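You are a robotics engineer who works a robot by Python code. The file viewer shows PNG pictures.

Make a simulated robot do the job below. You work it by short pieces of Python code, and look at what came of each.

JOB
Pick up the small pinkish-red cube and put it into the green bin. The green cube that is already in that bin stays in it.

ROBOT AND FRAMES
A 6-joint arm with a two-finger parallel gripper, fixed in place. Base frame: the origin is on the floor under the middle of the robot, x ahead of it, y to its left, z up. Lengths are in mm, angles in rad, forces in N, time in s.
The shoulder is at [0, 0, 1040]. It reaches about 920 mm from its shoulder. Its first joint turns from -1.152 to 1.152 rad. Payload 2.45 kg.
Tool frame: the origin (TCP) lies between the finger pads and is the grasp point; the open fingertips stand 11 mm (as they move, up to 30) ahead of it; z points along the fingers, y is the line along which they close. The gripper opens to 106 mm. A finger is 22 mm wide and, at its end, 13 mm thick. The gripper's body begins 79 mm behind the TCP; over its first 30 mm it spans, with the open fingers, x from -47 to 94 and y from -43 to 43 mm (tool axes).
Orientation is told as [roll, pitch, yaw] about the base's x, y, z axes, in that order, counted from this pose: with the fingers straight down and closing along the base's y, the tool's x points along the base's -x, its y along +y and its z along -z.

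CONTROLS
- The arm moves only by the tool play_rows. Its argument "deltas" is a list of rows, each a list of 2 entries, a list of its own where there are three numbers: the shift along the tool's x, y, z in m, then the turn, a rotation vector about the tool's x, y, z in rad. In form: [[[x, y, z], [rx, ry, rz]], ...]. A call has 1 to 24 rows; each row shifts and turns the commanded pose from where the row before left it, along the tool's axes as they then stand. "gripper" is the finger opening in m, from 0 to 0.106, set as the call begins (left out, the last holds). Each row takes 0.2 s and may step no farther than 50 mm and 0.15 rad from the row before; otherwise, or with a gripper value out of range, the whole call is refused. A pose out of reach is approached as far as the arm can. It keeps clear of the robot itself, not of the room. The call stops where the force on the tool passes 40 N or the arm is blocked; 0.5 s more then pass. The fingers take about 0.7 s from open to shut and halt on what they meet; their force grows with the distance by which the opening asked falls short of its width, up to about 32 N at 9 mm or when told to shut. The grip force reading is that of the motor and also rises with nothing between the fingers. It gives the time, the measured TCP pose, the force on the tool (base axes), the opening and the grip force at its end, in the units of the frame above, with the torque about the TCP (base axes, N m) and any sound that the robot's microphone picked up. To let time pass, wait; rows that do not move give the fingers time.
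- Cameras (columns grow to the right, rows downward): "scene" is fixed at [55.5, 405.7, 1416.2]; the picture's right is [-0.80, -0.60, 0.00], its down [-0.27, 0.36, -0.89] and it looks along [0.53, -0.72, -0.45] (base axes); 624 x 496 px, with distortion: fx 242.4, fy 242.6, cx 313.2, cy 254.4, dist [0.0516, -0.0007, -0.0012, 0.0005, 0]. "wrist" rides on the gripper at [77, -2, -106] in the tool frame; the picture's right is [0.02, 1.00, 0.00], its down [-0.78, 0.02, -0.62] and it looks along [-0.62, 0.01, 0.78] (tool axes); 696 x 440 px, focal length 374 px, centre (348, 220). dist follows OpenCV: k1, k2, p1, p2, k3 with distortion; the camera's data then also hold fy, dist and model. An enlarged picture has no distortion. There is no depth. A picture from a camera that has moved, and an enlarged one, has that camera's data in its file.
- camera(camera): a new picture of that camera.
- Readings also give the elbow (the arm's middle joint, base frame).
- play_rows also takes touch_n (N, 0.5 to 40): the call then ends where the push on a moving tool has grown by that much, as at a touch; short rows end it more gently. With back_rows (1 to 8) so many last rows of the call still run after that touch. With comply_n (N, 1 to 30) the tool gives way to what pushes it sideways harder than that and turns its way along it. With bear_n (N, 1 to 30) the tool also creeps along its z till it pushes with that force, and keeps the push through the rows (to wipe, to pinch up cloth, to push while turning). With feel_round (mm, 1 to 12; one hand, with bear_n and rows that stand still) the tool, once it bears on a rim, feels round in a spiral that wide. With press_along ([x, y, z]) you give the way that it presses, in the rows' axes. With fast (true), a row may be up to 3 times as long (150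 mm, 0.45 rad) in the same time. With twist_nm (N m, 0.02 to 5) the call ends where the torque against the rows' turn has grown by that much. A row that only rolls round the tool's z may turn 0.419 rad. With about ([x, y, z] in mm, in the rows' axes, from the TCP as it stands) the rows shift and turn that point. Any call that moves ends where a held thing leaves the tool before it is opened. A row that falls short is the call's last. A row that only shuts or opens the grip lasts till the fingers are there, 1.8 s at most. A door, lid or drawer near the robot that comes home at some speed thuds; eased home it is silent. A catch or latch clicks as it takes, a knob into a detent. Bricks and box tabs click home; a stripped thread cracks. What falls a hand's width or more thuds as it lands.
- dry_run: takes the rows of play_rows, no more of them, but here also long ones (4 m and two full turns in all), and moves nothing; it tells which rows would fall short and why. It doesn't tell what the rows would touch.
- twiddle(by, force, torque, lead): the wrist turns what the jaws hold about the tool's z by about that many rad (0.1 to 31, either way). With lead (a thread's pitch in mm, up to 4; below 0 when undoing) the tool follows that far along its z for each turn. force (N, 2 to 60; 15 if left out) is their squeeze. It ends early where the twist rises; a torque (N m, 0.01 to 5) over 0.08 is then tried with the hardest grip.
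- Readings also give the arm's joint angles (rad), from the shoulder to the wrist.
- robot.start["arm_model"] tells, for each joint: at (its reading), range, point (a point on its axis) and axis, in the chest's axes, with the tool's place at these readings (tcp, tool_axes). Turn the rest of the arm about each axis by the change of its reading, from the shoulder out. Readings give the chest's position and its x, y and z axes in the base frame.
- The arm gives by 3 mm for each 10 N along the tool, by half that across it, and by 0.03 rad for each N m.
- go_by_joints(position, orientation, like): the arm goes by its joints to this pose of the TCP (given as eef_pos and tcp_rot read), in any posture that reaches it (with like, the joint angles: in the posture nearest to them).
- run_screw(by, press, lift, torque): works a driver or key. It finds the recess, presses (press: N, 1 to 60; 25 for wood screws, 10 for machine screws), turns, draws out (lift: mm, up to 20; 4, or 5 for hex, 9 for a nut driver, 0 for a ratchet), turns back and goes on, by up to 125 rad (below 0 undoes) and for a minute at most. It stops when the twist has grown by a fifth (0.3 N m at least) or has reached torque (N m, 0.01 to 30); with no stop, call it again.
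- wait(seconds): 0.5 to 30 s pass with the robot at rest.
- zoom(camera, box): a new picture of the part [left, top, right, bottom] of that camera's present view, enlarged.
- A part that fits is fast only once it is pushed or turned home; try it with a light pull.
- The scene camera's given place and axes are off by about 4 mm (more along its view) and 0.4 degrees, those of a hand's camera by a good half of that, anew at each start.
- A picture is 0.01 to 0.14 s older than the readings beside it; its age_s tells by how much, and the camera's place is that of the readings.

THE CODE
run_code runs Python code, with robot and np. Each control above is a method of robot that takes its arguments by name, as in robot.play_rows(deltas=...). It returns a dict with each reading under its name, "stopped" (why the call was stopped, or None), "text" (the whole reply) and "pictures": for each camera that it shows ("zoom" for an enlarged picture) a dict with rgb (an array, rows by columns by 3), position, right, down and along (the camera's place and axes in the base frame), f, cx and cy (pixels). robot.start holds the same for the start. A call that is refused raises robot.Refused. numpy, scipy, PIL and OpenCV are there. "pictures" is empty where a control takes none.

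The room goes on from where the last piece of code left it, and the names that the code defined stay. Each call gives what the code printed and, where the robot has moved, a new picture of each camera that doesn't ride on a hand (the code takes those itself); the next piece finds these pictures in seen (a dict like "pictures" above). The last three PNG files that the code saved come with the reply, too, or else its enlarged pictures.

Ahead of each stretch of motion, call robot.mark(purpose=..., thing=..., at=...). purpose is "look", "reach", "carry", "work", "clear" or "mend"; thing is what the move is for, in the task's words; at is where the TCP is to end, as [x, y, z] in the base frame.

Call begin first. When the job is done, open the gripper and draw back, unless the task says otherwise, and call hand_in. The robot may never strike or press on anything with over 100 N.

Request:
begin()

```text
The code runs in /workdir/runs/start0.
clock: 0.0
eef_pos: [302.1, -228.3, 1060.2]
tcp_rot: [0.001, 0.0, -0.001]
ft_force: [-0.3, -0.4, -0.7]
wrist_torque: [0.04, -0.03, 0.02]
finger_gap: 106.1
finger_force: 0.1
joint angles: [0.648, -0.007, 0.0, 1.803, 0.0, 1.571, -0.648]
elbow: [-3.6, 1.7, 1352.1]
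chest position: [-0.1, 0.7, 1041.2]
chest axes: [[1.0, 0.0, 0.0], [0.0, 1.0, 0.0], [0.0, 0.0, 1.0]]
at 0 s; pictures: scene
```

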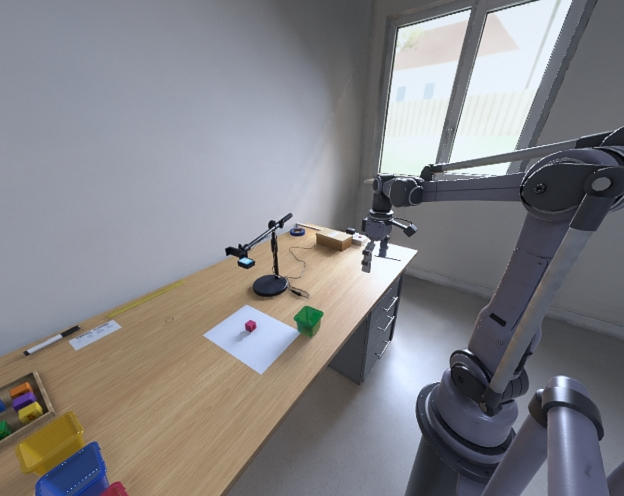

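```python
from PIL import Image
print(robot.start.keys())
for k,v in robot.start.items():
    if k not in('pictures',): print(k, v)
def info(p): return {k:v for k,v in p.items() if k!='rgb'}
print(info(robot.start['pictures']['scene']))
z1=robot.zoom(camera='scene', box=[220,280,340,375])['pictures']['zoom']; print(info(z1), z1['rgb'].shape)
Image.fromarray(z1['rgb']).save('z1.png')
w0=robot.camera(camera='wrist')['pictures']['wrist']; print(info(w0))
Image.fromarray(w0['rgb']).save('w0.png')
z2=robot.zoom(camera='scene', box=[190,180,440,380])['pictures']['zoom']; print(info(z2))
Image.fromarray(z2['rgb']).save('z2.png')
```

```text
dict_keys(['stopped', 'text', 'clock', 'eef_pos', 'tcp_rot', 'ft_force', 'wrist_torque', 'finger_gap', 'finger_force', 'joint angles', 'elbow', 'chest position', 'chest axes', 'pictures', 'arm_model'])
stopped None
text clock: 0.0
eef_pos: [302.1, -228.3, 1060.2]
tcp_rot: [0.001, 0.0, -0.001]
ft_force: [-0.3, -0.4, -0.7]
wrist_torque: [0.04, -0.03, 0.02]
finger_gap: 106.1
finger_force: 0.1
joint angles: [0.648, -0.007, 0.0, 1.803, 0.0, 1.571, -0.648]
elbow: [-3.6, 1.7, 1352.1]
chest position: [-0.1, 0.7, 1041.2]
chest axes: [[1.0, 0.0, 0.0], [0.0, 1.0, 0.0], [0.0, 0.0, 1.0]]
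clock 0.0
eef_pos [302.1, -228.3, 1060.2]
tcp_rot [0.001, 0.0, -0.001]
ft_force [-0.3, -0.4, -0.7]
wrist_torque [0.04, -0.03, 0.02]
finger_gap 106.1
finger_force 0.1
joint angles [0.648, -0.007, 0.0, 1.803, 0.0, 1.571, -0.648]
elbow [-3.6, 1.7, 1352.1]
chest position [-0.1, 0.7, 1041.2]
chest axes [[1.0, 0.0, 0.0], [0.0, 1.0, 0.0], [0.0, 0.0, 1.0]]
arm_model {'at': [0.64734, -0.00768, 0.0, 1.80327, -0.00017, 1.57062, -0.64734], 'range': [[-1.11701, 1.11701], [-0.90757, 1.46608], [0.0, 0.0], [0.48869, 2.9147], [-2.86234, 2.86234], [-2.00713, 2.00713], [-3.00197, 3.00197]], 'point': [[0.0, 0.0, -115.0], [0.0, 0.0, 0.0], [-0.6, 0.4, 93.6], [-1.9, 1.4, 312.0], [221.6, -167.6, 245.6], [301.4, -227.9, 245.6], [301.4, -227.9, 181.6]], 'axis': [[0.0, 0.0, -1.0], [0.0, 0.0, 0.0], [0.0, 0.0, 0.0], [0.0, 0.0, 0.0], [0.7977, -0.6031, 0.0], [0.6031, 0.7977, -0.0001], [0.0001, -0.0002, -1.0]], 'slides': [False, False, False, False, False, False, False], 'tcp': [301.4, -227.9, 19.6], 'tool_axes': [[-1.0, 0.0, -0.0001], [0.0, 1.0, -0.0002], [0.0001, -0.0002, -1.0]]}
{'position': array([  55.5,  405.7, 1416.2]), 'right': array([-0.8015, -0.598 ,  0.    ]), 'down': array([-0.2691,  0.3607, -0.893 ]), 'along': array([ 0.534 , -0.7158, -0.45  ]), 'f': 242.4, 'cx': 313.2, 'cy': 254.4, 'fy': 242.6, 'dist': array([ 0.0516, -0.0007, -0.0012,  0.0005,  0.    ]), 'model': 'radial', 'age_s': 0.029}
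{'position': array([  55.5,  405.7, 1416.2]), 'right': array([-0.8015, -0.598 ,  0.    ]), 'down': array([-0.2691,  0.3607, -0.893 ]), 'along': array([ 0.534 , -0.7158, -0.45  ]), 'f': 1267.7, 'cx': 483.9, 'cy': -129.9, 'age_s': 0.029} (497, 624, 3)
{'position': array([ 223.8, -230.9, 1166.3]), 'right': array([-2.190e-02,  9.998e-01, -5.000e-04]), 'down': array([0.783 , 0.0175, 0.6219]), 'along': array([ 0.6217,  0.0132, -0.7832]), 'f': 373.7, 'cx': 348.0, 'cy': 220.0, 'age_s': 0.042}
{'position': array([  55.5,  405.7, 1416.2]), 'right': array([-0.8015, -0.598 ,  0.    ]), 'down': array([-0.2691,  0.3607, -0.893 ]), 'along': array([ 0.534 , -0.7158, -0.45  ]), 'f': 608.2, 'cx': 307.8, 'cy': 185.3, 'age_s': 0.029}
at 0 s; pictures: z1.png, w0.png, z2.png
```

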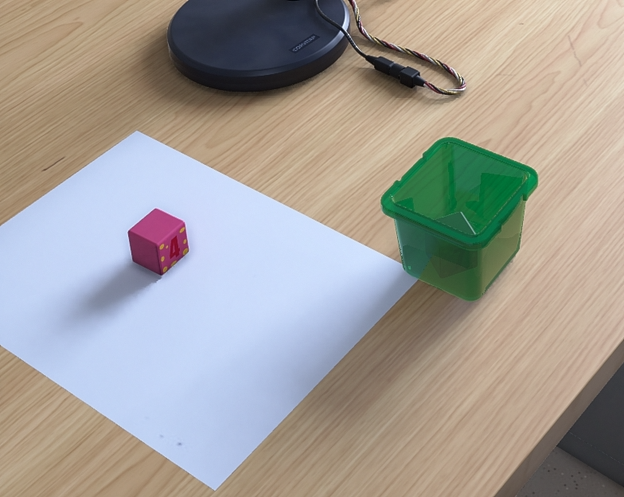

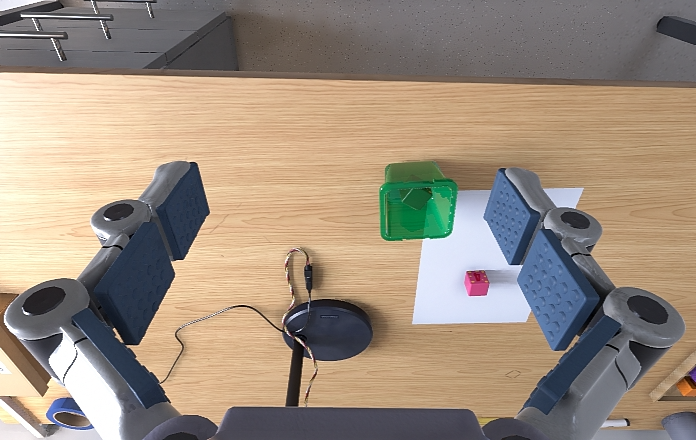

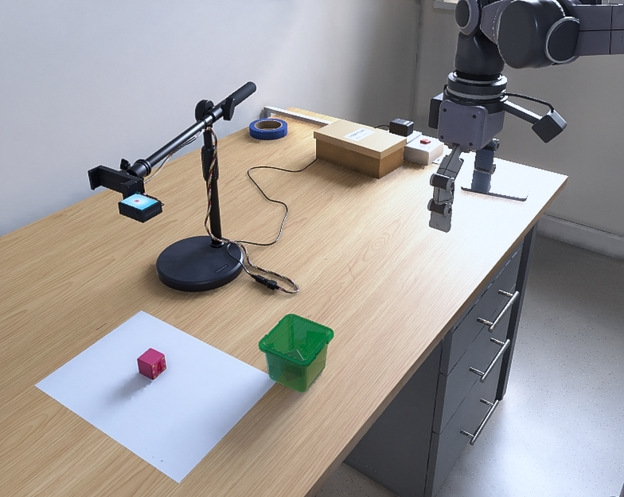

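```python
def zm(cam,box,name):
    p=robot.zoom(camera=cam, box=box)['pictures']['zoom']; Image.fromarray(p['rgb']).save(name+'.png'); print(name,p['rgb'].shape,info(p)); return p
sc=zm('scene',[226,306,276,346],'sc')
wc=zm('wrist',[440,258,519,308],'wc')
wb=zm('wrist',[345,152,495,247],'wb')
```

```text
sc (497, 624, 3) {'position': array([  55.5,  405.7, 1416.2]), 'right': array([-0.8015, -0.598 ,  0.    ]), 'down': array([-0.2691,  0.3607, -0.893 ]), 'along': array([ 0.534 , -0.7158, -0.45  ]), 'f': 3032.7, 'cx': 1084.5, 'cy': -641.0, 'age_s': 0.029}
wc (440, 696, 3) {'position': array([ 223.8, -230.9, 1166.3]), 'right': array([-2.190e-02,  9.998e-01, -5.000e-04]), 'down': array([0.783 , 0.0175, 0.6219]), 'along': array([ 0.6217,  0.0132, -0.7832]), 'f': 3288.9, 'cx': -809.2, 'cy': -334.4, 'age_s': 0.042}
wb (440, 696, 3) {'position': array([ 223.8, -230.9, 1166.3]), 'right': array([-2.190e-02,  9.998e-01, -5.000e-04]), 'down': array([0.783 , 0.0175, 0.6219]), 'along': array([ 0.6217,  0.0132, -0.7832]), 'f': 1731.0, 'cx': 14.5, 'cy': 314.9, 'age_s': 0.042}
at 0 s; pictures: sc.png, wc.png, wb.png
```

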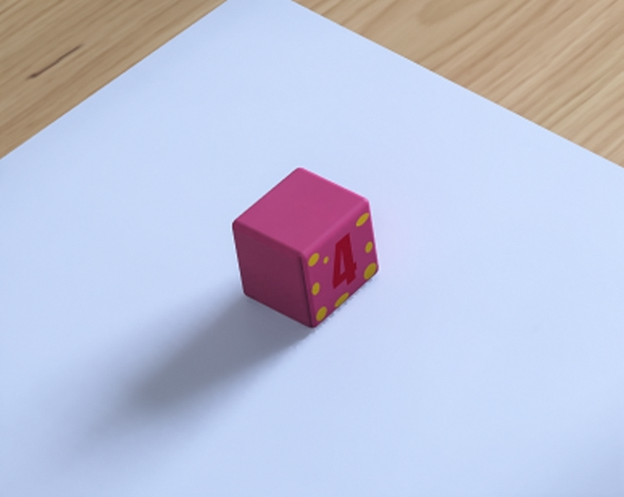

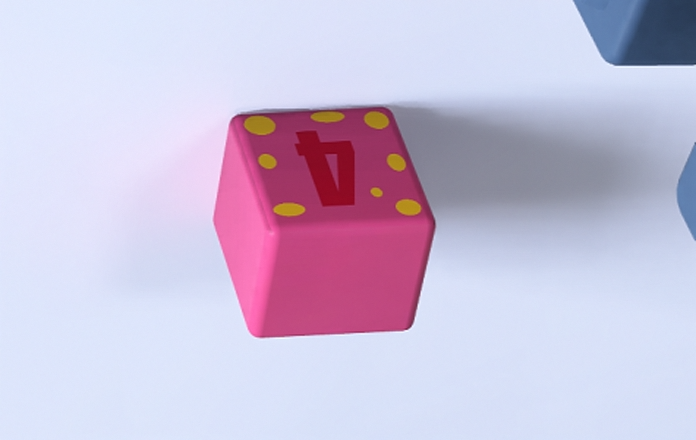

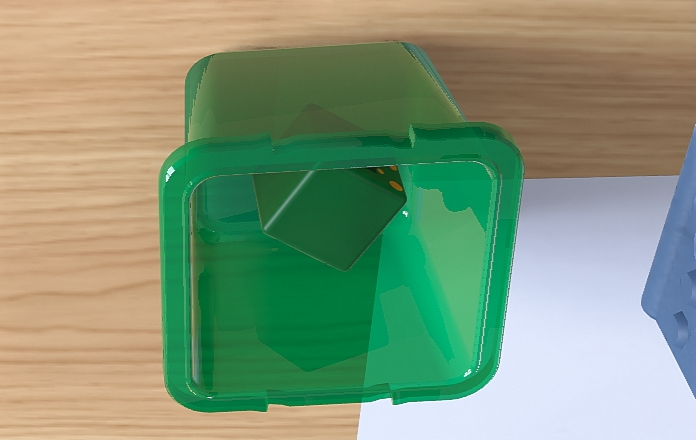

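```python
sb=zm('scene',[284,300,334,340],'sb')
ss=zm('scene',[214,205,314,300],'ss')
def ray(p,u,v):
    d=p['along']+p['right']*(u-p['cx'])/p['f']+p['down']*(v-p['cy'])/p['f']
    return np.array(p['position'],float), d/np.linalg.norm(d)
def tri(*obs):
    A=np.zeros((3,3));b=np.zeros(3);rs=[ray(*o) for o in obs]
    for o,d in rs:
        M=np.eye(3)-np.outer(d,d);A+=M;b+=M@o
    x=np.linalg.solve(A,b)
    return x.round(1),[round(float(np.linalg.norm(np.cross(x-o,d))),1) for o,d in rs]
def atz(p,u,v,z):
    o,d=ray(p,u,v); return (o+d*(z-o[2])/d[2]).round(1)
def proj(p,X):
    d=np.array(X)-p['position']; z=d@p['along']; return np.array([p['cx']+p['f']*(d@p['right'])/z, p['cy']+p['f']*(d@p['down'])/z])
# cube top corners
print('near,-y',tri((sc,369,200),(wc,269,230)))
print('near,+y',tri((sc,303,253),(wc,436,221)))
print('far,+y',tri((sc,232,221),(wc,412,330)))
print('far,-y',tri((sc,300,166),(wc,252,338)))
print('bottom near -y',tri((sc,380,272),(wc,232,113)))
print('bottom near +y',tri((sc,314,329),(wc,392,104)))
print('paper',tri((z1,137,131),(w0,412.5,324)), tri((z1,215,490),(w0,583.5,188)))
```

```text
sb (497, 624, 3) {'position': array([  55.5,  405.7, 1416.2]), 'right': array([-0.8015, -0.598 ,  0.    ]), 'down': array([-0.2691,  0.3607, -0.893 ]), 'along': array([ 0.534 , -0.7158, -0.45  ]), 'f': 3030.5, 'cx': 364.6, 'cy': -568.3, 'age_s': 0.029}
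ss (497, 624, 3) {'position': array([  55.5,  405.7, 1416.2]), 'right': array([-0.8015, -0.598 ,  0.    ]), 'down': array([-0.2691,  0.3607, -0.893 ]), 'along': array([ 0.534 , -0.7158, -0.45  ]), 'f': 1271.1, 'cx': 567.9, 'cy': 257.9, 'age_s': 0.029}
near,-y (array([654.7, -32.2, 774.4]), [1.9, 1.9])
near,+y (array([651.2,  -4. , 775.6]), [1.4, 1.4])
far,+y (array([679.9,  -0.8, 775.2]), [1.8, 1.8])
far,-y (array([682.6, -29.1, 775.1]), [2.0, 2.0])
bottom near -y (array([654.1, -31.9, 746.4]), [2.2, 2.2])
bottom near +y (array([651.1,  -3.5, 746.7]), [2.0, 2.0])
paper (array([ 794.9, -100.1,  747.2]), [1.8, 1.8]) (array([493.3,  92. , 743.6]), [3.1, 3.1])
at 0 s; pictures: sb.png, ss.png
```

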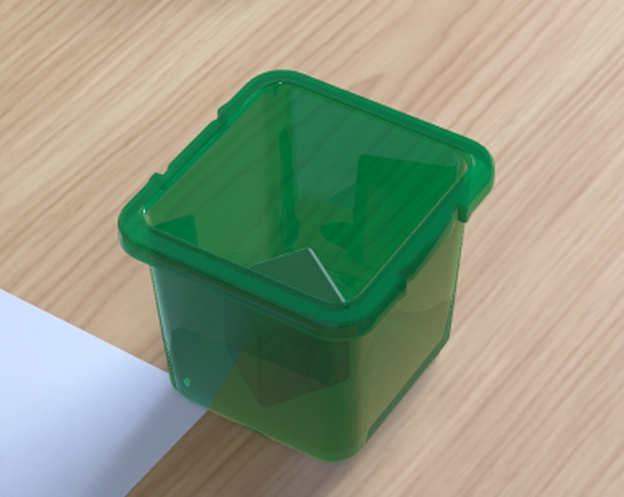

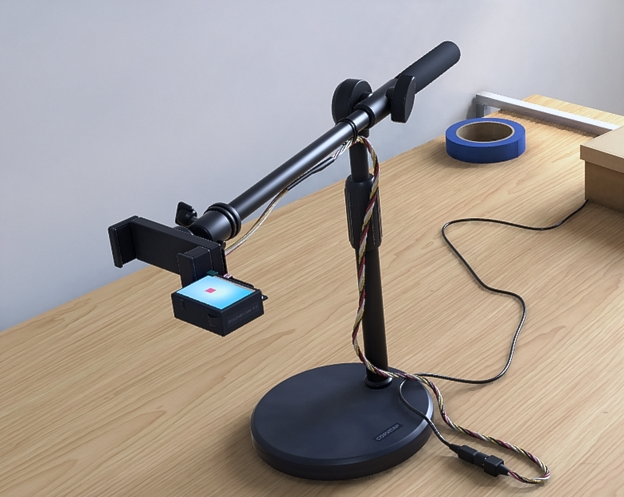

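```python
print('bin rim outer corners')
print('near,-y',tri((sb,490,155),(wb,165,165)))
print('near,+y',tri((sb,350,326),(wb,517,146)))
print('far,+y',tri((sb,119,222),(wb,490,388)))
print('far,-y',tri((sb,272,70),(wb,174,404)))
print('inner')
print('near,-y',tri((sb,469,160),(wb,196,181)))
print('near,+y',tri((sb,345,305),(wb,491,167)))
print('far,+y',tri((sb,146,217),(wb,470,378)))
print('far,-y',tri((sb,278,82),(wb,198,392)))
print('green cube corner',tri((sb,310,248),(wb,263,232)))
print('pole foot',tri((ss,378,378),(w0,299,342)), atz(ss,378,378,770))
for z in (850,900,950,1000,1050,1100):
    print(z,'screen',atz(ss,217,291,z),'clamp',atz(ss,120,225,z),'boom end',atz(ss,213,225,z),'pivot',atz(ss,358,122,z),'tail',atz(ss,452,50,z))
ws=zm('wrist',[220,280,473,440],'ws')
sp=zm('scene',[224,242,264,274],'sp')
```

```text
bin rim outer corners
near,-y (array([ 454. , -189.5,  814. ]), [1.7, 1.7])
near,+y (array([ 444.6, -106. ,  815.6]), [2.7, 2.7])
far,+y (array([521.2, -98.1, 817.1]), [1.4, 1.4])
far,-y (array([ 530.5, -181.2,  814.8]), [1.6, 1.6])
inner
near,-y (array([ 456.7, -181.9,  816.2]), [2.0, 2.0])
near,+y (array([ 450.3, -111.3,  816.2]), [2.7, 2.7])
far,+y (array([ 516.7, -104.3,  817.6]), [2.0, 2.0])
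far,-y (array([ 523.7, -175.5,  817.2]), [1.8, 1.8])
green cube corner (array([ 497.9, -156.8,  778.7]), [2.4, 2.4])
pole foot (array([ 810.4, -305.4,  777. ]), [2.3, 2.3]) [ 815.3 -310.6  770. ]
850 screen [ 950.7 -241.9  850. ] clamp [1147.6 -276.6  850. ] boom end [1069.8 -334.6  850. ] pivot [1165.7 -641.4  850. ] tail [1268.4 -936.1  850. ]
900 screen [ 871.7 -184.7  900. ] clamp [1051.2 -216.3  900. ] boom end [ 980.3 -269.3  900. ] pivot [1067.6 -548.9  900. ] tail [1161.3 -817.6  900. ]
950 screen [ 792.6 -127.6  950. ] clamp [ 954.7 -156.1  950. ] boom end [ 890.7 -203.9  950. ] pivot [ 969.6 -456.4  950. ] tail [1054.2 -699.1  950. ]
1000 screen [ 713.5  -70.4 1000. ] clamp [ 858.3  -95.8 1000. ] boom end [ 801.1 -138.5 1000. ] pivot [ 871.6 -364.  1000. ] tail [ 947.1 -580.6 1000. ]
1050 screen [ 634.5  -13.2 1050. ] clamp [ 761.8  -35.6 1050. ] boom end [ 711.5  -73.1 1050. ] pivot [ 773.5 -271.5 1050. ] tail [ 840.  -462.1 1050. ]
1100 screen [ 555.4   44.  1100. ] clamp [ 665.4   24.7 1100. ] boom end [ 622.    -7.7 1100. ] pivot [ 675.5 -179.  1100. ] tail [ 732.9 -343.6 1100. ]
ws (440, 696, 3) {'position': array([ 223.8, -230.9, 1166.3]), 'right': array([-2.190e-02,  9.998e-01, -5.000e-04]), 'down': array([0.783 , 0.0175, 0.6219]), 'along': array([ 0.6217,  0.0132, -0.7832]), 'f': 1027.8, 'cx': 352.1, 'cy': -165.0, 'age_s': 0.042}
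sp (497, 624, 3) {'position': array([  55.5,  405.7, 1416.2]), 'right': array([-0.8015, -0.598 ,  0.    ]), 'down': array([-0.2691,  0.3607, -0.893 ]), 'along': array([ 0.534 , -0.7158, -0.45  ]), 'f': 3767.0, 'cx': 1382.8, 'cy': 192.3, 'age_s': 0.029}
at 0 s; pictures: ws.png, sp.png
```

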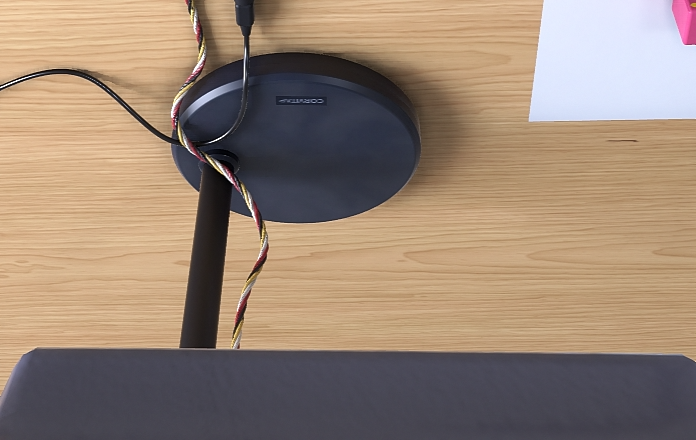

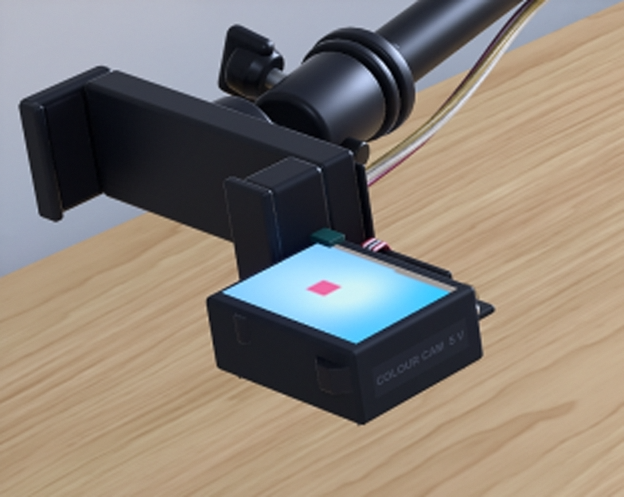

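```python
for uv in [(263,232),(345,271),(408,200),(318,167)]:
    print(uv, atz(wb,*uv,778.7))
print('bottom corner', atz(wb,313,103,748), atz(wb,253,170,748))
print('bin bottom near', atz(wb,190,58,746),atz(wb,420,40,746))
print('inner edges'); 
for uv in [(230,172),(450,160),(191,210),(193,370),(230,397),(440,385),(496,200),(478,350)]: print(uv, atz(wb,*uv,816.5))
sg=zm('scene',[325,170,455,280],'sg')
wg=zm('wrist',[385,166,460,214],'wg')
wf=zm('wrist',[440,150,696,440],'wf')
```

```text
(263, 232) [ 500.8 -156.6  778.7]
(345, 271) [ 513.7 -132.1  778.7]
(408, 200) [ 489.3 -118.4  778.7]
(318, 167) [ 479.1 -144.2  778.7]
bottom corner [ 477.9 -141.6  748. ] [ 500.8 -156.   748. ]
bin bottom near [ 465.4 -177.2  746. ] [ 458.3 -114.3  746. ]
inner edges
(230, 172) [ 456.1 -173.8  816.5]
(450, 160) [ 451.5 -121.2  816.5]
(191, 210) [ 467.5 -182.3  816.5]
(193, 370) [ 519.  -177.4  816.5]
(230, 397) [ 528.3 -166.6  816.5]
(440, 385) [ 522.8 -111.1  816.5]
(496, 200) [ 462.9 -107.8  816.5]
(478, 350) [ 510.5 -103.2  816.5]
sg (497, 624, 3) {'position': array([  55.5,  405.7, 1416.2]), 'right': array([-0.8015, -0.598 ,  0.    ]), 'down': array([-0.2691,  0.3607, -0.893 ]), 'along': array([ 0.534 , -0.7158, -0.45  ]), 'f': 1101.8, 'cx': -31.2, 'cy': 380.5, 'age_s': 0.029}
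wg (440, 696, 3) {'position': array([ 223.8, -230.9, 1166.3]), 'right': array([-2.190e-02,  9.998e-01, -5.000e-04]), 'down': array([0.783 , 0.0175, 0.6219]), 'along': array([ 0.6217,  0.0132, -0.7832]), 'f': 3425.9, 'cx': -334.9, 'cy': 495.0, 'age_s': 0.042}
wf (440, 696, 3) {'position': array([ 223.8, -230.9, 1166.3]), 'right': array([-2.190e-02,  9.998e-01, -5.000e-04]), 'down': array([0.783 , 0.0175, 0.6219]), 'along': array([ 0.6217,  0.0132, -0.7832]), 'f': 567.1, 'cx': 168.0, 'cy': 106.2, 'age_s': 0.042}
at 0 s; pictures: sg.png, wg.png, wf.png
```

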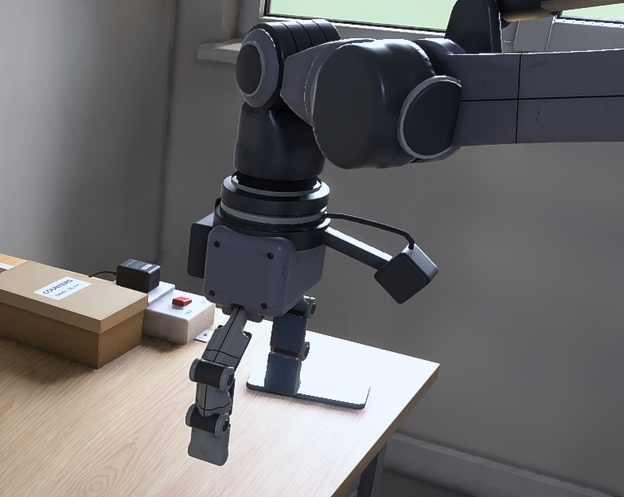

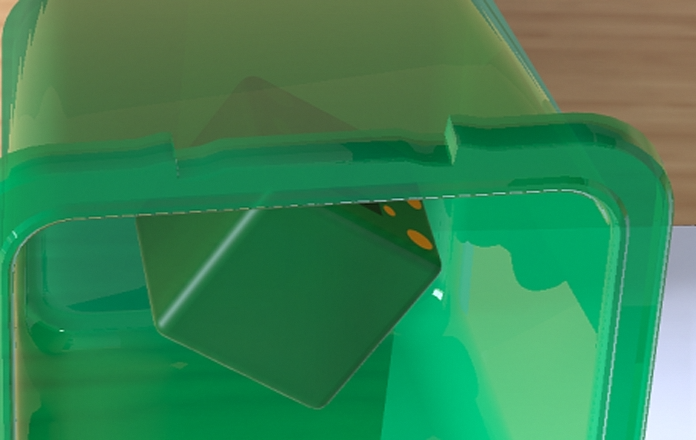

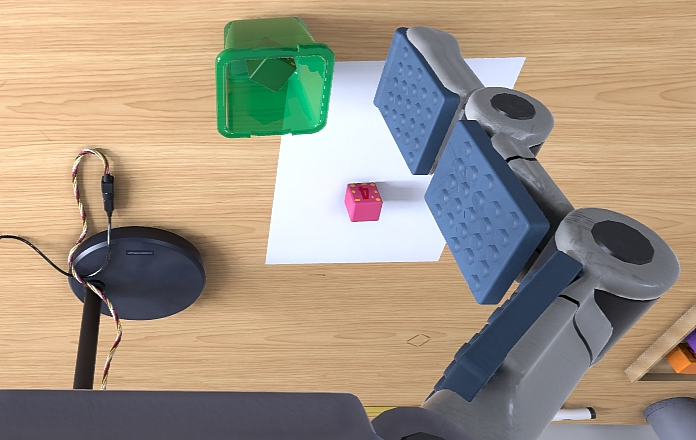

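```python
from scipy.spatial.transform import Rotation as Rot, Slerp
R0=np.diag([-1.,1,-1])
def Rof(rpy): return Rot.from_euler('xyz',rpy).as_matrix()@R0
P0=np.array(robot.start['eef_pos']);Rs=Rof(robot.start['tcp_rot'])
def tool(X,P=P0,R=Rs): return (R.T@(np.array(X)-P)).round(1)
def aty(p,u,v,y,P=P0,R=Rs,ax=1):
    o,d=ray(p,u,v); o=R.T@(o-P); d=R.T@d; return (o+d*(y-o[ax])/d[ax]).round(1)
for uv in [(400,28),(374,103),(418,175),(450,95)]: print(uv,aty(wf,*uv,53))
print('knuckle1',aty(wf,512,105,12,ax=0),'knuckle2',aty(wf,622,241,13,ax=0))
Rg=Rof([0,-np.radians(25),np.radians(6.5)]); print(Rg.round(3))
def rows(poses,P,R):
    out=[]
    for p,r in poses:
        out.append([list(map(float,R.T@(p-P)/1000)),list(map(float,Rot.from_matrix(R.T@r).as_rotvec()))]); P,R=p,r
    return out
C=np.array([667,-16.5,761.]); G=C-20*Rg[:,2]
B=np.array([492,-140,793.])-20*Rg[:,2]
print(robot.dry_run(deltas=rows([(G-150*Rg[:,2],Rg),(G,Rg),(G-100*Rg[:,2],Rg),(B+[0,0,60],Rg),(B,Rg),(B-150*Rg[:,2],Rg)],P0,Rs))['text'])
print(G, G-150*Rg[:,2])
```

```text
(400, 28) [11.5 53.   9.1]
(374, 103) [-11.7  53.   10.2]
(418, 175) [ -7.8  53.  -19.8]
(450, 95) [ 13.5  53.  -19.3]
knuckle1 [ 12.   65.2 -20.2] knuckle2 [ 13.   65.1 -53.4]
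[[-0.9   -0.113  0.42 ]
 [-0.103  0.994  0.048]
 [-0.423  0.    -0.906]]
every row is in reach
[658.60196779 -17.45683491 779.12615574] [595.6167262  -24.63309672 915.0723238 ]
at 0 s; pictures: scene
```

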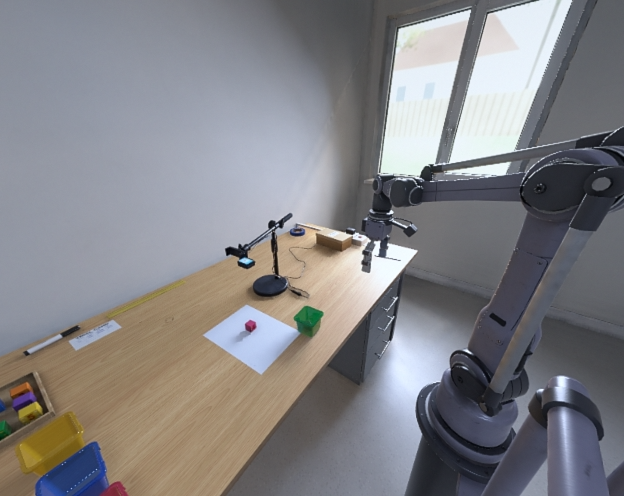

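```python
cmdP,cmdR=P0.copy(),Rs.copy()
def ease(s): return 0.5*(3*s*s-2*s**3)+0.5*s
def play(poses,**kw):
    global cmdP,cmdR,last
    last=robot.play_rows(deltas=rows(poses,cmdP,cmdR),**kw)
    cmdP,cmdR=poses[-1]
    print(last['text']); return last
def bez(pts,t):
    pts=[np.array(p,float) for p in pts]
    while len(pts)>1: pts=[(1-t)*a+t*b for a,b in zip(pts,pts[1:])]
    return pts[0]
def path(pts,Rend,n,t0=0,t1=1):
    sl=Slerp([0,1],Rot.from_matrix([cmdR,Rend]))
    return [(bez(pts,t0+(t1-t0)*ease(i/n)),sl(min(1,ease(i/n))).as_matrix()) for i in range(1,n+1)]
curve=[P0,G-235*Rg[:,2],G]
ps=path(curve,Rg,8,0,0.42)
print([round(float(np.linalg.norm(r[0])*1000),1) for r in rows(ps,cmdP,cmdR)],ps[-1][0])
robot.mark(purpose='reach',thing='small pinkish-red cube',at=[float(v) for v in G])
play(ps,gripper=0.055)
w1=robot.camera(camera='wrist')['pictures']['wrist']; Image.fromarray(w1['rgb']).save('w1.png')
```

```text
[23.2, 32.1, 37.1, 38.7, 37.2, 33.2, 26.9, 18.5] [490.59933063 -93.86197276 977.4443881 ]
clock: 2.1
eef_pos: [490.8, -94.2, 977.0]
tcp_rot: [-0.004, -0.432, 0.117]
ft_force: [1.2, -0.6, -0.6]
wrist_torque: [-0.02, 0.0, -0.01]
finger_gap: 55.4
finger_force: 0.2
joint angles: [0.257, 0.232, 0.0, 2.168, 0.162, 1.168, -0.405]
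elbow: [70.8, -17.6, 1341.0]
joints allow a turn about the tool's z of: [3.316, -2.618]
chest position: [-0.1, 0.7, 1041.2]
chest axes: [[1.0, 0.0, 0.0], [0.0, 1.0, 0.0], [0.0, 0.0, 1.0]]
at 2 s; pictures: scene, w1.png
```

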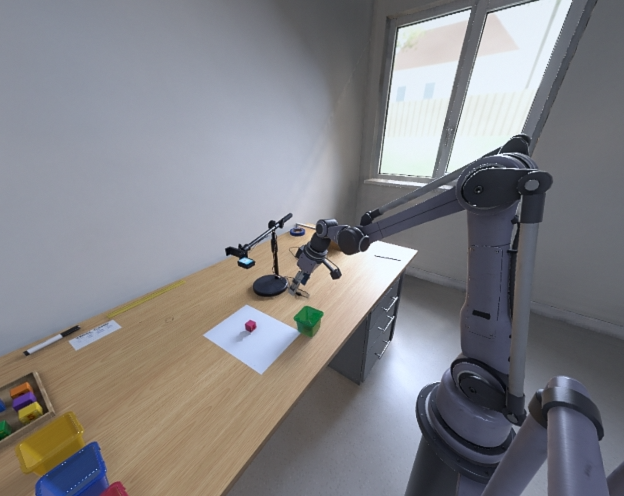

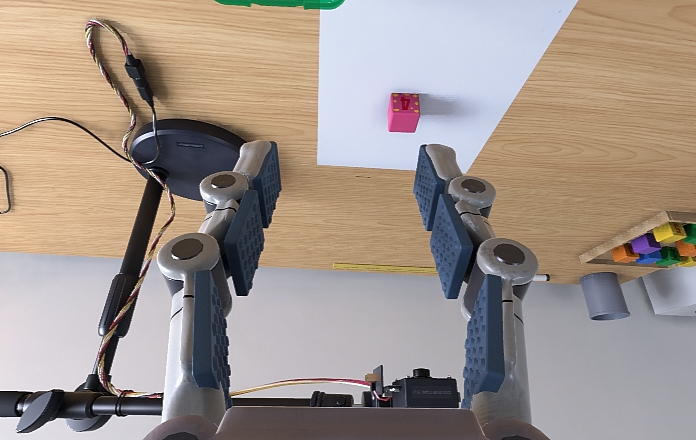

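```python
P1=np.array(last['eef_pos']);R1=Rof(last['tcp_rot'])
wp=zm('wrist',[350,350,476,430],'wp')
wc1=zm('wrist',[360,84,449,140],'wc1')
wf1=zm('wrist',[145,130,555,390],'wf1')
```

```text
wp (440, 696, 3) {'position': array([ 377. , -107.9, 1041. ]), 'right': array([-0.1333,  0.991 , -0.0139]), 'down': array([0.4449, 0.0723, 0.8927]), 'along': array([ 0.8856,  0.1128, -0.4505]), 'f': 2055.6, 'cx': -9.5, 'cy': -715.0, 'age_s': 0.045}
wc1 (440, 696, 3) {'position': array([ 377. , -107.9, 1041. ]), 'right': array([-0.1333,  0.991 , -0.0139]), 'down': array([0.4449, 0.0723, 0.8927]), 'along': array([ 0.8856,  0.1128, -0.4505]), 'f': 2922.7, 'cx': -93.8, 'cy': 1064.6, 'age_s': 0.045}
wf1 (440, 696, 3) {'position': array([ 377. , -107.9, 1041. ]), 'right': array([-0.1333,  0.991 , -0.0139]), 'down': array([0.4449, 0.0723, 0.8927]), 'along': array([ 0.8856,  0.1128, -0.4505]), 'f': 632.5, 'cx': 344.6, 'cy': 152.3, 'age_s': 0.045}
at 2 s; pictures: wp.png, wc1.png, wf1.png
```

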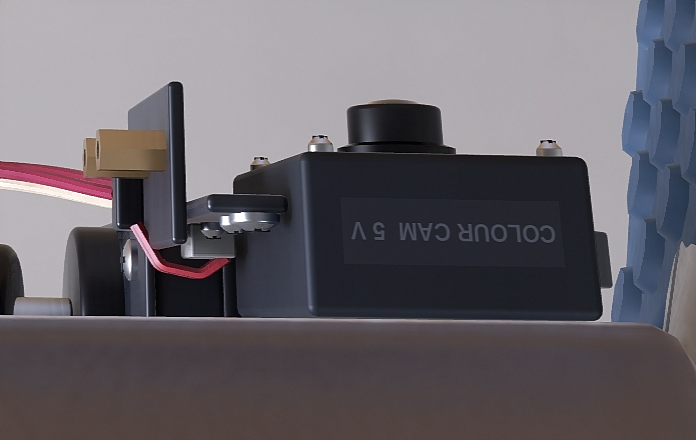

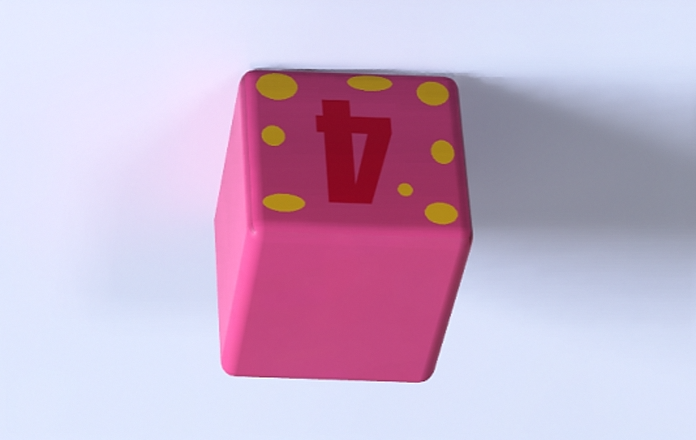

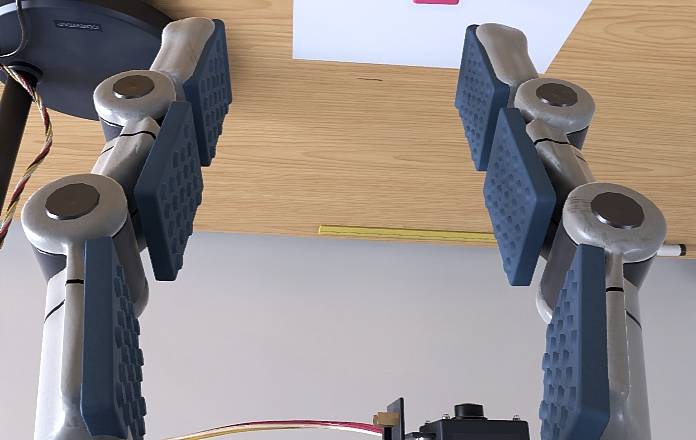

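```python
print('boomcam bottom near +y',tri((sp,362,424),(wp,585,158)))
print('boomcam bottom near -y',tri((sp,483,353),(wp,303,153)))
print('cube (3 views / wrist only)')
for a,b,c in [((369,200),(269,230),(253,232)),((303,253),(436,221),(473,236)),((232,221),(412,330),(433,383)),((300,166),(252,338),(221,376)),((380,272),(232,113),(243,68)),((314,329),(392,104),(457,76))]:
    print(tri((sc,*a),(wc,*b),(wc1,*c)), tri((wc,*b),(wc1,*c)))
print('pad +y'); 
for uv in [(467,25),(455,105),(478,170),(493,100)]: print(uv,aty(wf1,*uv,27.7,P1,R1))
print('pad -y'); 
for uv in [(224,20),(232,101),(210,166),(196,97)]: print(uv,aty(wf1,*uv,-27.7,P1,R1))
print('k1',aty(wf1,557,94,12,P1,R1,0),aty(wf1,595,102,11,P1,R1,0),aty(wf1,134,86,12,P1,R1,0),aty(wf1,94,96,11,P1,R1,0))
print('k2',aty(wf1,617,208,13,P1,R1,0),aty(wf1,667,222,12,P1,R1,0),aty(wf1,73,200,13,P1,R1,0),aty(wf1,22,214,12,P1,R1,0))
sg1=zm('scene',[275,215,385,305],'sg1')
```

```text
boomcam bottom near +y (array([ 624.6,   -5.7, 1023.9]), [1.1, 1.1])
boomcam bottom near -y (array([ 626. ,  -39.3, 1024.5]), [1.7, 1.7])
cube (3 views / wrist only)
(array([654.1, -31.1, 775.8]), [2.5, 2.1, 2.1]) (array([672.8, -24.5, 760.2]), [0.3, 0.3])
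(array([650.5,  -3.2, 776.8]), [1.6, 1.7, 1.6]) (array([668.9,   5. , 760.7]), [0.5, 0.5])
(array([6.790e+02, 1.000e-01, 7.765e+02]), [2.1, 2.1, 1.7]) (array([701.7,   9.6, 758.3]), [0.5, 0.5])
(array([682. , -28.4, 776.2]), [2.3, 2.0, 1.5]) (array([697.1, -23.4, 764.9]), [0.4, 0.4])
(array([653.8, -31. , 747.7]), [2.9, 2.0, 1.9]) (array([667.4, -26.4, 735.9]), [0.5, 0.5])
(array([650.8,  -2.7, 748. ]), [2.6, 1.8, 1.8]) (array([665.4,   3.5, 735. ]), [0.5, 0.5])
pad +y
(467, 25) [12.4 27.7 22. ]
(455, 105) [-8.8 27.7 21.5]
(478, 170) [-4.2 27.7 -8.5]
(493, 100) [13.1 27.7 -9.2]
pad -y
(224, 20) [  9.  -27.7  28.7]
(232, 101) [-13.1 -27.7  27.8]
(210, 166) [ -9.2 -27.7  -2.8]
(196, 97) [ 10.3 -27.7  -5.7]
k1 [12.  40.9 -5. ] [11.  48.1 -6. ] [ 12.  -39.3  -4.9] [ 11.  -46.4  -7.1]
k2 [ 13.   41.1 -37.4] [ 12.   48.2 -39.2] [ 13.  -39.5 -37.6] [ 12.  -46.5 -39.7]
sg1 (497, 624, 3) {'position': array([  55.5,  405.7, 1416.2]), 'right': array([-0.8015, -0.598 ,  0.    ]), 'down': array([-0.2691,  0.3607, -0.893 ]), 'along': array([ 0.534 , -0.7158, -0.45  ]), 'f': 1341.2, 'cx': 219.8, 'cy': 217.4, 'age_s': 0.032}
at 2 s; pictures: sg1.png
```

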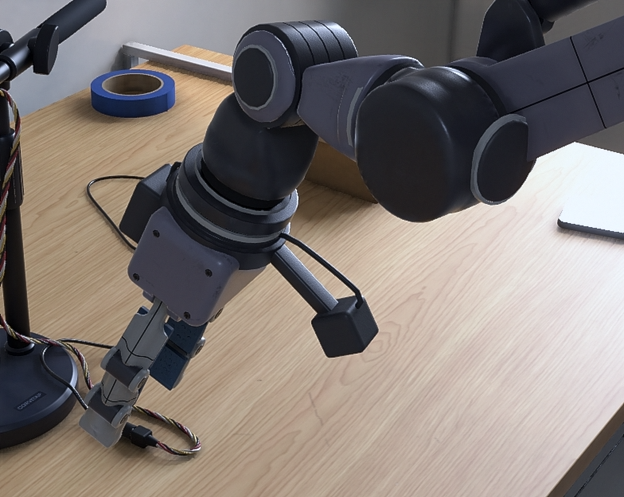

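```python
C=np.array([666.5,-16.3,761.5])
G=C+[2,0.2,4]-28.5*Rg[:,2]
obs=[np.array([x,y,z]) for x in (622,665) for y in (-60,-40,-20,-3) for z in (1018,1046)]
def clear(p,r):
    m=1e9
    for o in obs:
        t=r.T@(o-p)
        for lo,hi in [([-52,-50,-150],[45,50,-79]),([-38,-45,-262],[38,45,-150]),([-14,-50,-79],[14,50,30])]:
            m=min(m,np.linalg.norm(t-np.clip(t,lo,hi)))
    return round(float(m))
Gp=G-45*Rg[:,2]
ps=path([cmdP,np.array([545,-45,925.]),G-95*Rg[:,2]+[-8,0,-8],Gp],Rg,8)
cl=[clear(*p) for p in ps]; print(G,cl,clear(G,Rg))
print([round(float(np.linalg.norm(r[0])*1000),1) for r in rows(ps,cmdP,cmdR)])
if min(cl)>=25:
    robot.mark(purpose='reach',thing='small pinkish-red cube',at=[float(v) for v in G])
    play(ps)
    P2=np.array(last['eef_pos']);R2=Rof(last['tcp_rot'])
    w2=robot.camera(camera='wrist')['pictures']['wrist']; Image.fromarray(w2['rgb']).save('w2.png')
    wc2=zm('wrist',[222,20,475,180],'wc2')
    sg2=zm('scene',[215,240,340,340],'sg2')
```

```text
[656.5328041  -17.46348974 791.32977193] [106, 84, 58, 40, 27, 18, 19, 22] 22
[22.5, 31.3, 36.1, 36.9, 33.9, 28.0, 20.5, 12.7]
at 2 s; pictures: none, as the robot has not moved
```

```python
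fw=np.array([np.cos(np.radians(6.5)),np.sin(np.radians(6.5)),0]); up=np.array([0,0,1.])
Gp=G-32*fw+30*up
ps=path([cmdP,np.array([530,-52,925.]),G-72*fw+68*up,Gp],Rg,8)
cl=[clear(*p) for p in ps]; print(G,cl,clear(G,Rg))
print([round(float(np.linalg.norm(r[0])*1000),1) for r in rows(ps,cmdP,cmdR)])
if min(cl)>=25:
    robot.mark(purpose='reach',thing='small pinkish-red cube',at=[float(v) for v in G])
    play(ps)
    P2=np.array(last['eef_pos']);R2=Rof(last['tcp_rot'])
    w2=robot.camera(camera='wrist')['pictures']['wrist']; Image.fromarray(w2['rgb']).save('w2.png')
    wc2=zm('wrist',[222,60,475,220],'wc2')
    sg2=zm('scene',[215,240,340,340],'sg2')
```

```text
[656.5328041  -17.46348974 791.32977193] [110, 93, 72, 57, 47, 37, 35, 39] 22
[19.8, 28.4, 34.1, 36.3, 34.7, 29.8, 22.7, 14.6]
clock: 4.2
eef_pos: [622.7, -18.7, 820.5]
tcp_rot: [-0.004, -0.432, 0.117]
ft_force: [0.7, -0.8, -1.1]
wrist_torque: [0.0, 0.0, 0.04]
finger_gap: 55.4
finger_force: 0.0
joint angles: [0.054, 0.873, 0.0, 2.412, 0.075, 1.145, -0.187]
elbow: [239.0, -15.3, 1242.1]
joints allow a turn about the tool's z of: [3.142, -2.793]
chest position: [-0.1, 0.7, 1041.2]
chest axes: [[1.0, 0.0, 0.0], [0.0, 1.0, 0.0], [0.0, 0.0, 1.0]]
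wc2 (440, 696, 3) {'position': array([510.9, -34.2, 885. ]), 'right': array([-0.1349,  0.9908, -0.013 ]), 'down': array([0.4439, 0.0722, 0.8932]), 'along': array([ 0.8858,  0.1147, -0.4495]), 'f': 1027.8, 'cx': 346.6, 'cy': 440.0, 'age_s': 0.042}
sg2 (497, 624, 3) {'position': array([  55.5,  405.7, 1416.2]), 'right': array([-0.8015, -0.598 ,  0.    ]), 'down': array([-0.2691,  0.3607, -0.893 ]), 'along': array([ 0.534 , -0.7158, -0.45  ]), 'f': 1210.8, 'cx': 488.4, 'cy': 71.8, 'age_s': 0.029}
at 4 s; pictures: scene, w2.png, wc2.png, sg2.png
```

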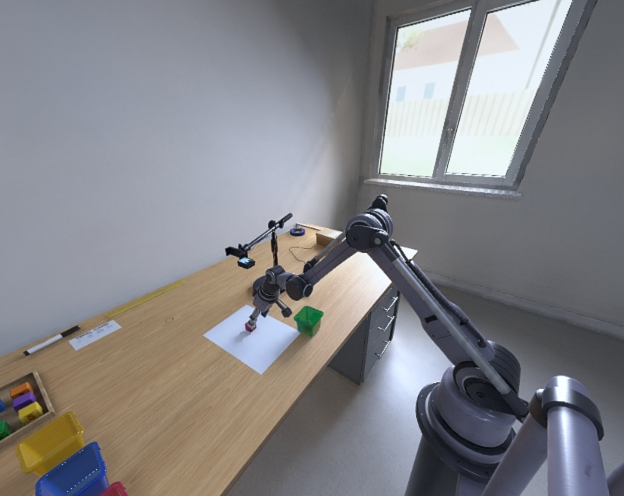

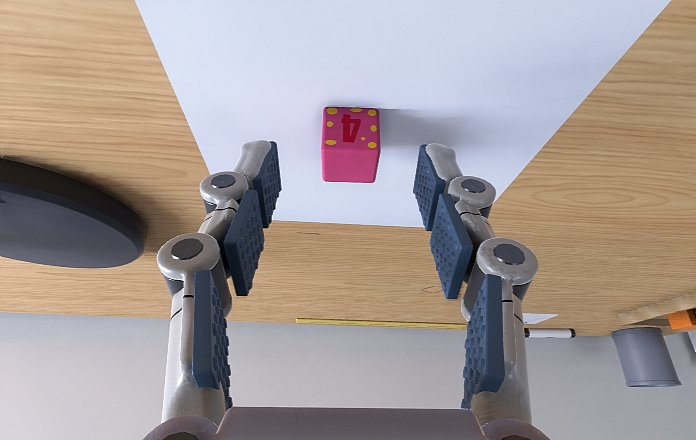

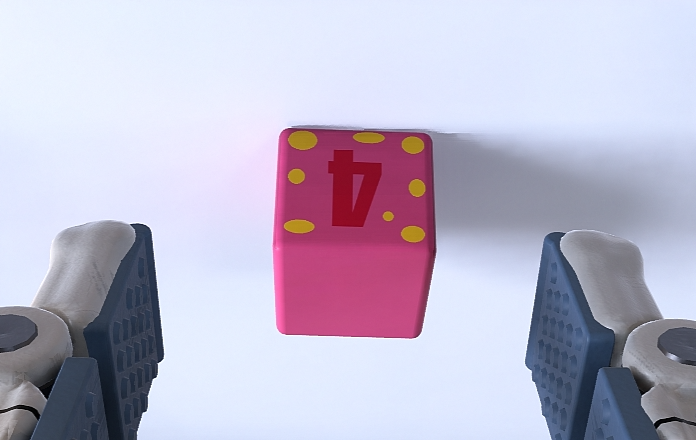

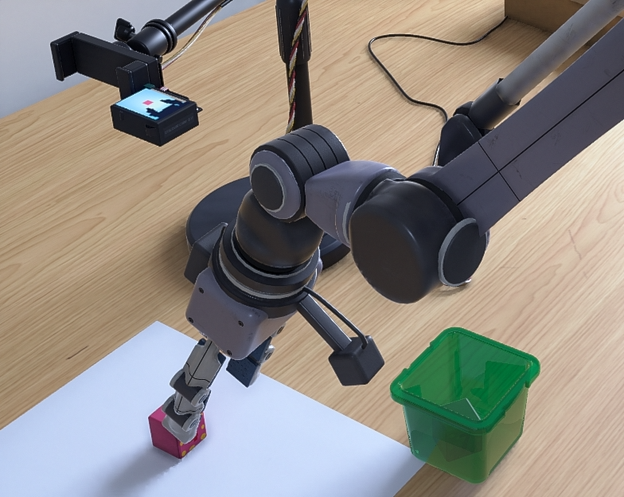

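```python
cor=[((369,200),(269,230),(253,232),(274,245)),((303,253),(436,221),(473,236),(437,250)),((232,221),(412,330),(433,383),(420,339)),((300,166),(252,338),(221,376),(277,334)),((380,272),(232,113),(243,68),(281,126)),((314,329),(392,104),(457,76),(433,132))]
for a,b,c,d in cor:
    print(tri((sc,*a),(wc,*b),(wc1,*c),(wc2,*d)), tri((wc,*b),(wc1,*c),(wc2,*d)), tri((sc,*a),(wc2,*d)))
sf2=zm('scene',[232,300,282,340],'sf2')
for t in [(12.5,40,-5),(12.5,40.3,-37.5),(0,40,25),(11,40,25),(-11,40,25)]: print(t,proj(sf2,P2+R2@np.array(t)).round())
```

```text
(array([654.2, -30.5, 775.8]), [2.6, 2.6, 1.6, 1.7]) (array([664.2, -27.9, 768.2]), [0.6, 1.1, 0.4]) (array([649. , -28.7, 778.8]), [0.8, 0.8])
(array([650.2,  -2.6, 777. ]), [1.6, 2.3, 1.1, 1.5]) (array([663.1,   2.2, 766.3]), [0.5, 0.8, 0.3]) (array([647.1,  -1.6, 778.6]), [0.4, 0.4])
(array([6.788e+02, 5.000e-01, 7.766e+02]), [2.0, 2.5, 1.3, 1.2]) (array([690.1,   4.4, 768.6]), [0.8, 1.1, 0.5]) (array([675.7,   1.4, 777.8]), [0.6, 0.6])
(array([682.1, -27.8, 776.2]), [2.3, 2.4, 1.1, 1.6]) (array([691.5, -25.5, 769.8]), [0.5, 0.7, 0.2]) (array([677.2, -26.1, 778.5]), [0.5, 0.5])
(array([653.9, -30.4, 747.9]), [3.2, 2.3, 1.3, 1.9]) (array([663.2, -28.1, 740.2]), [0.5, 0.7, 0.2]) (array([649. , -28.5, 751.3]), [1.7, 1.7])
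(array([650.6,  -2.2, 748.5]), [2.8, 2.1, 1.2, 1.6]) (array([662.3,   2. , 738.2]), [0.4, 0.6, 0.2]) (array([647.5,  -1.2, 750.3]), [1.7, 1.7])
sf2 (497, 624, 3) {'position': array([  55.5,  405.7, 1416.2]), 'right': array([-0.8015, -0.598 ,  0.    ]), 'down': array([-0.2691,  0.3607, -0.893 ]), 'along': array([ 0.534 , -0.7158, -0.45  ]), 'f': 3032.7, 'cx': 1010.9, 'cy': -567.4, 'age_s': 0.029}
(12.5, 40, -5) [254. 321.]
(12.5, 40.3, -37.5) [278. 257.]
(0, 40, 25) [199. 350.]
(11, 40, 25) [227. 375.]
(-11, 40, 25) [171. 325.]
at 4 s; pictures: sf2.png
```

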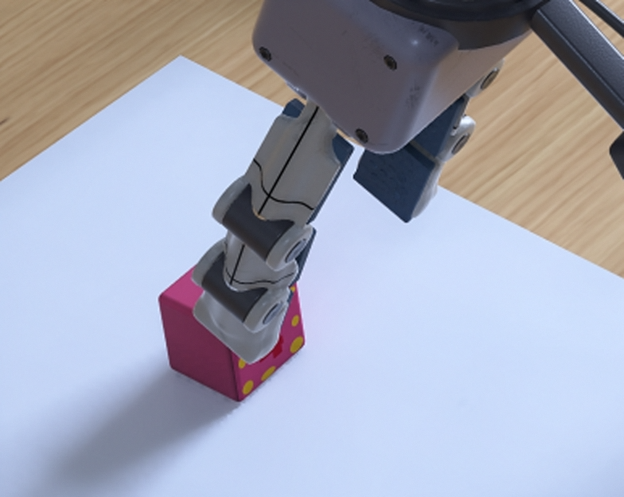

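```python
from scipy.optimize import least_squares
for p in (z1,z2,sc,sb,ss,sp,sg,sg1,sg2,sf2): p['cam']='s'
for p in (w0,wc,wb,ws,wg,wf,w1,wp,wc1,wf1,w2,wc2): p['cam']='w'
def fix(p,x):
    e=x[:6] if p['cam']=='s' else x[6:12]
    M=np.array([p['right'],p['down'],p['along']]).T
    M2=M@Rot.from_rotvec(e[3:]).as_matrix()
    q=dict(p); q['position']=p['position']+M@e[:3]; q['right'],q['down'],q['along']=M2.T; return q
wf2=dict(wf1); wf2.update({k:w2[k] for k in('position','right','down','along')})
tracks=[[(sc,*a),(wc,*b),(wc1,*c),(wc2,*d)] for a,b,c,d in cor]
tracks+=[[(sf2,272,312),(wf2,557,94)],[(sf2,297,248),(wf2,617,208)],[(sf2,462,141),(wf2,134,86)],[(sf2,491,77),(wf2,73,200)]]
tracks+=[[(sf2,182,56),(w0,412.5,324),(w1,317,165)]]
X0=np.array([tri(*t)[0] for t in tracks])
def res(x):
    X=x[12:].reshape(-1,3); r=[]
    r+=list(x[:12]/np.array([3,3,6,.005,.005,.005,1.5,1.5,2.5,.003,.003,.003]))
    for t,Xi in zip(tracks,X):
        for p,u,v in t:
            q=fix(p,x); dist=np.linalg.norm(Xi-q['position'])
            s=np.hypot(np.hypot(1.0,0.4*p['f']/dist), 0.001*p['f'] if p['cam']=='w' else 0)
            r+=list((proj(q,Xi)-[u,v])/s)
    K=[R2.T@(k-P2) for k in X[6:10]]
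    r+=[(K[0][1]+K[2][1])/1,(K[1][1]+K[3][1])/1,(K[0][0]-K[2][0])/.5,(K[1][0]-K[3][0])/.5,(K[0][2]-K[2][2])/.5,(K[1][2]-K[3][2])/.5]
    # centre line of the +y finger lies in tool x=0
    q=fix(sf2,x)
    for (u,v),y in (((261,214),47),((232,280),43)):
        o,d=ray(q,u,v); o=R2.T@(o-P2); d=R2.T@d; r.append((o+d*(y-o[1])/d[1])[0]/2)
    return np.array(r)
sol=least_squares(res,np.r_[np.zeros(12),X0.ravel()],x_scale=np.r_[[1,1,1,.001,.001,.001]*2,np.ones(X0.size)])
E=sol.x[:12]; X=sol.x[12:].reshape(-1,3)
print(E.round(4),sol.cost); print(X.round(1)); print([tool(k,P2,R2) for k in X[6:10]])
print('cube top centre',X[:4].mean(0))
F=lambda p:fix(p,E)
for a,b in [((469,160),(196,181)),((345,305),(491,167)),((146,217),(470,378)),((278,82),(198,392)),((310,248),(263,232))]: print(tri((F(sb),*a),(F(wb),*b)))
print('tip -y',tri((F(sf2),408,222),(F(wf2),224,20))[0], tool(tri((F(sf2),408,222),(F(wf2),224,20))[0],P2,R2), tool(tri((F(sf2),353,178),(F(wf2),232,101))[0],P2,R2))
```

```text
[-1.8485e+00  3.6625e+00  1.4036e+00  1.0000e-04 -5.2000e-03  3.3000e-03
  8.5210e-01 -1.2188e+00 -9.1020e-01  4.0000e-04  8.0000e-04 -3.5000e-03] 12.146514098945563
[[660.  -27.5 769.3]
 [655.8   1.1 770.7]
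 [684.8   4.3 770.5]
 [688.4 -24.7 769.9]
 [659.9 -27.5 740.7]
 [656.3   1.4 741.5]
 [606.7  20.3 818.9]
 [592.9  19.2 848.1]
 [616.1 -60.5 819.4]
 [602.4 -62.5 848.6]
 [802.6 -96.4 740.9]]
[array([10.9, 40.6, -3.5]), array([ 11.3,  41. , -35.8]), array([ 10.8, -40.8,  -3.6]), array([ 11.2, -41.3, -35.9])]
cube top centre [672.23596223 -11.68147346 770.08732423]
(array([ 462.3, -179.7,  808.7]), [0.0, 0.0])
(array([ 454.7, -107.8,  809.9]), [0.5, 0.5])
(array([ 521.8, -100.6,  811.5]), [0.2, 0.2])
(array([ 530.1, -173.1,  809.9]), [0.1, 0.1])
(array([ 503.6, -154.1,  771.2]), [0.3, 0.3])
tip -y [627.4 -46.4 793. ] [ 10.2 -28.   25.7] [-11.9 -27.8  26.2]
at 4 s; pictures: none, as the robot has not moved
```

```python
def sync():
    global cmdP,cmdR
    cmdP=np.array(last['eef_pos']);cmdR=Rof(last['tcp_rot'])
sync(); Rg=cmdR.copy()
C=np.array([672.2,-11.8,755.3])
G=C+[1.5,0.2,3.5]-29*Rg[:,2]
print('boom',tri((F(sp),362,424),(F(wp),585,158)), G, clear(G,Rg))
ps=path([cmdP,G+[-13,-1.5,20],G],Rg,4)
robot.mark(purpose='reach',thing='small pinkish-red cube',at=[float(v) for v in G])
r=play(ps)
if r['stopped'] is None and np.linalg.norm(np.array(r['eef_pos'])-G)<3:
    r=play([(cmdP,cmdR)],gripper=0.022)
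P3=np.array(last['eef_pos']);R3=Rof(last['tcp_rot'])
wc3=zm('wrist',[222,100,475,260],'wc3'); wc3['cam']='w'
sf3=zm('scene',[226,304,276,344],'sf3'); sf3['cam']='s'
sg3=zm('scene',[215,240,340,340],'sg3')
```

```text
boom (array([ 628.9,   -1.6, 1021.9]), [0.4, 0.4]) [661.62761719 -12.90215117 785.13556484] 19
clock: 5.3
eef_pos: [663.5, -15.2, 784.6]
tcp_rot: [-0.004, -0.432, 0.117]
ft_force: [0.3, 0.1, -0.5]
wrist_torque: [0.01, 0.05, -0.03]
finger_gap: 55.4
finger_force: 0.0
joint angles: [0.045, 1.042, 0.0, 2.374, 0.07, 1.143, -0.176]
elbow: [268.9, -9.7, 1197.1]
joints allow a turn about the tool's z of: [3.142, -2.793]
chest position: [-0.1, 0.7, 1041.2]
chest axes: [[1.0, 0.0, 0.0], [0.0, 1.0, 0.0], [0.0, 0.0, 1.0]]
wc3 (440, 696, 3) {'position': array([549.9, -30.3, 849.4]), 'right': array([-0.135 ,  0.9908, -0.0133]), 'down': array([0.4439, 0.0725, 0.8932]), 'along': array([ 0.8858,  0.1147, -0.4496]), 'f': 1027.8, 'cx': 346.6, 'cy': 330.0, 'age_s': 0.027}
sf3 (497, 624, 3) {'position': array([  55.5,  405.7, 1416.2]), 'right': array([-0.8015, -0.598 ,  0.    ]), 'down': array([-0.2691,  0.3607, -0.893 ]), 'along': array([ 0.534 , -0.7158, -0.45  ]), 'f': 3026.8, 'cx': 1083.5, 'cy': -614.6, 'age_s': 0.014}
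sg3 (497, 624, 3) {'position': array([  55.5,  405.7, 1416.2]), 'right': array([-0.8015, -0.598 ,  0.    ]), 'down': array([-0.2691,  0.3607, -0.893 ]), 'along': array([ 0.534 , -0.7158, -0.45  ]), 'f': 1210.8, 'cx': 488.4, 'cy': 71.8, 'age_s': 0.014}
at 5 s; pictures: scene, wc3.png, sf3.png, sg3.png
```

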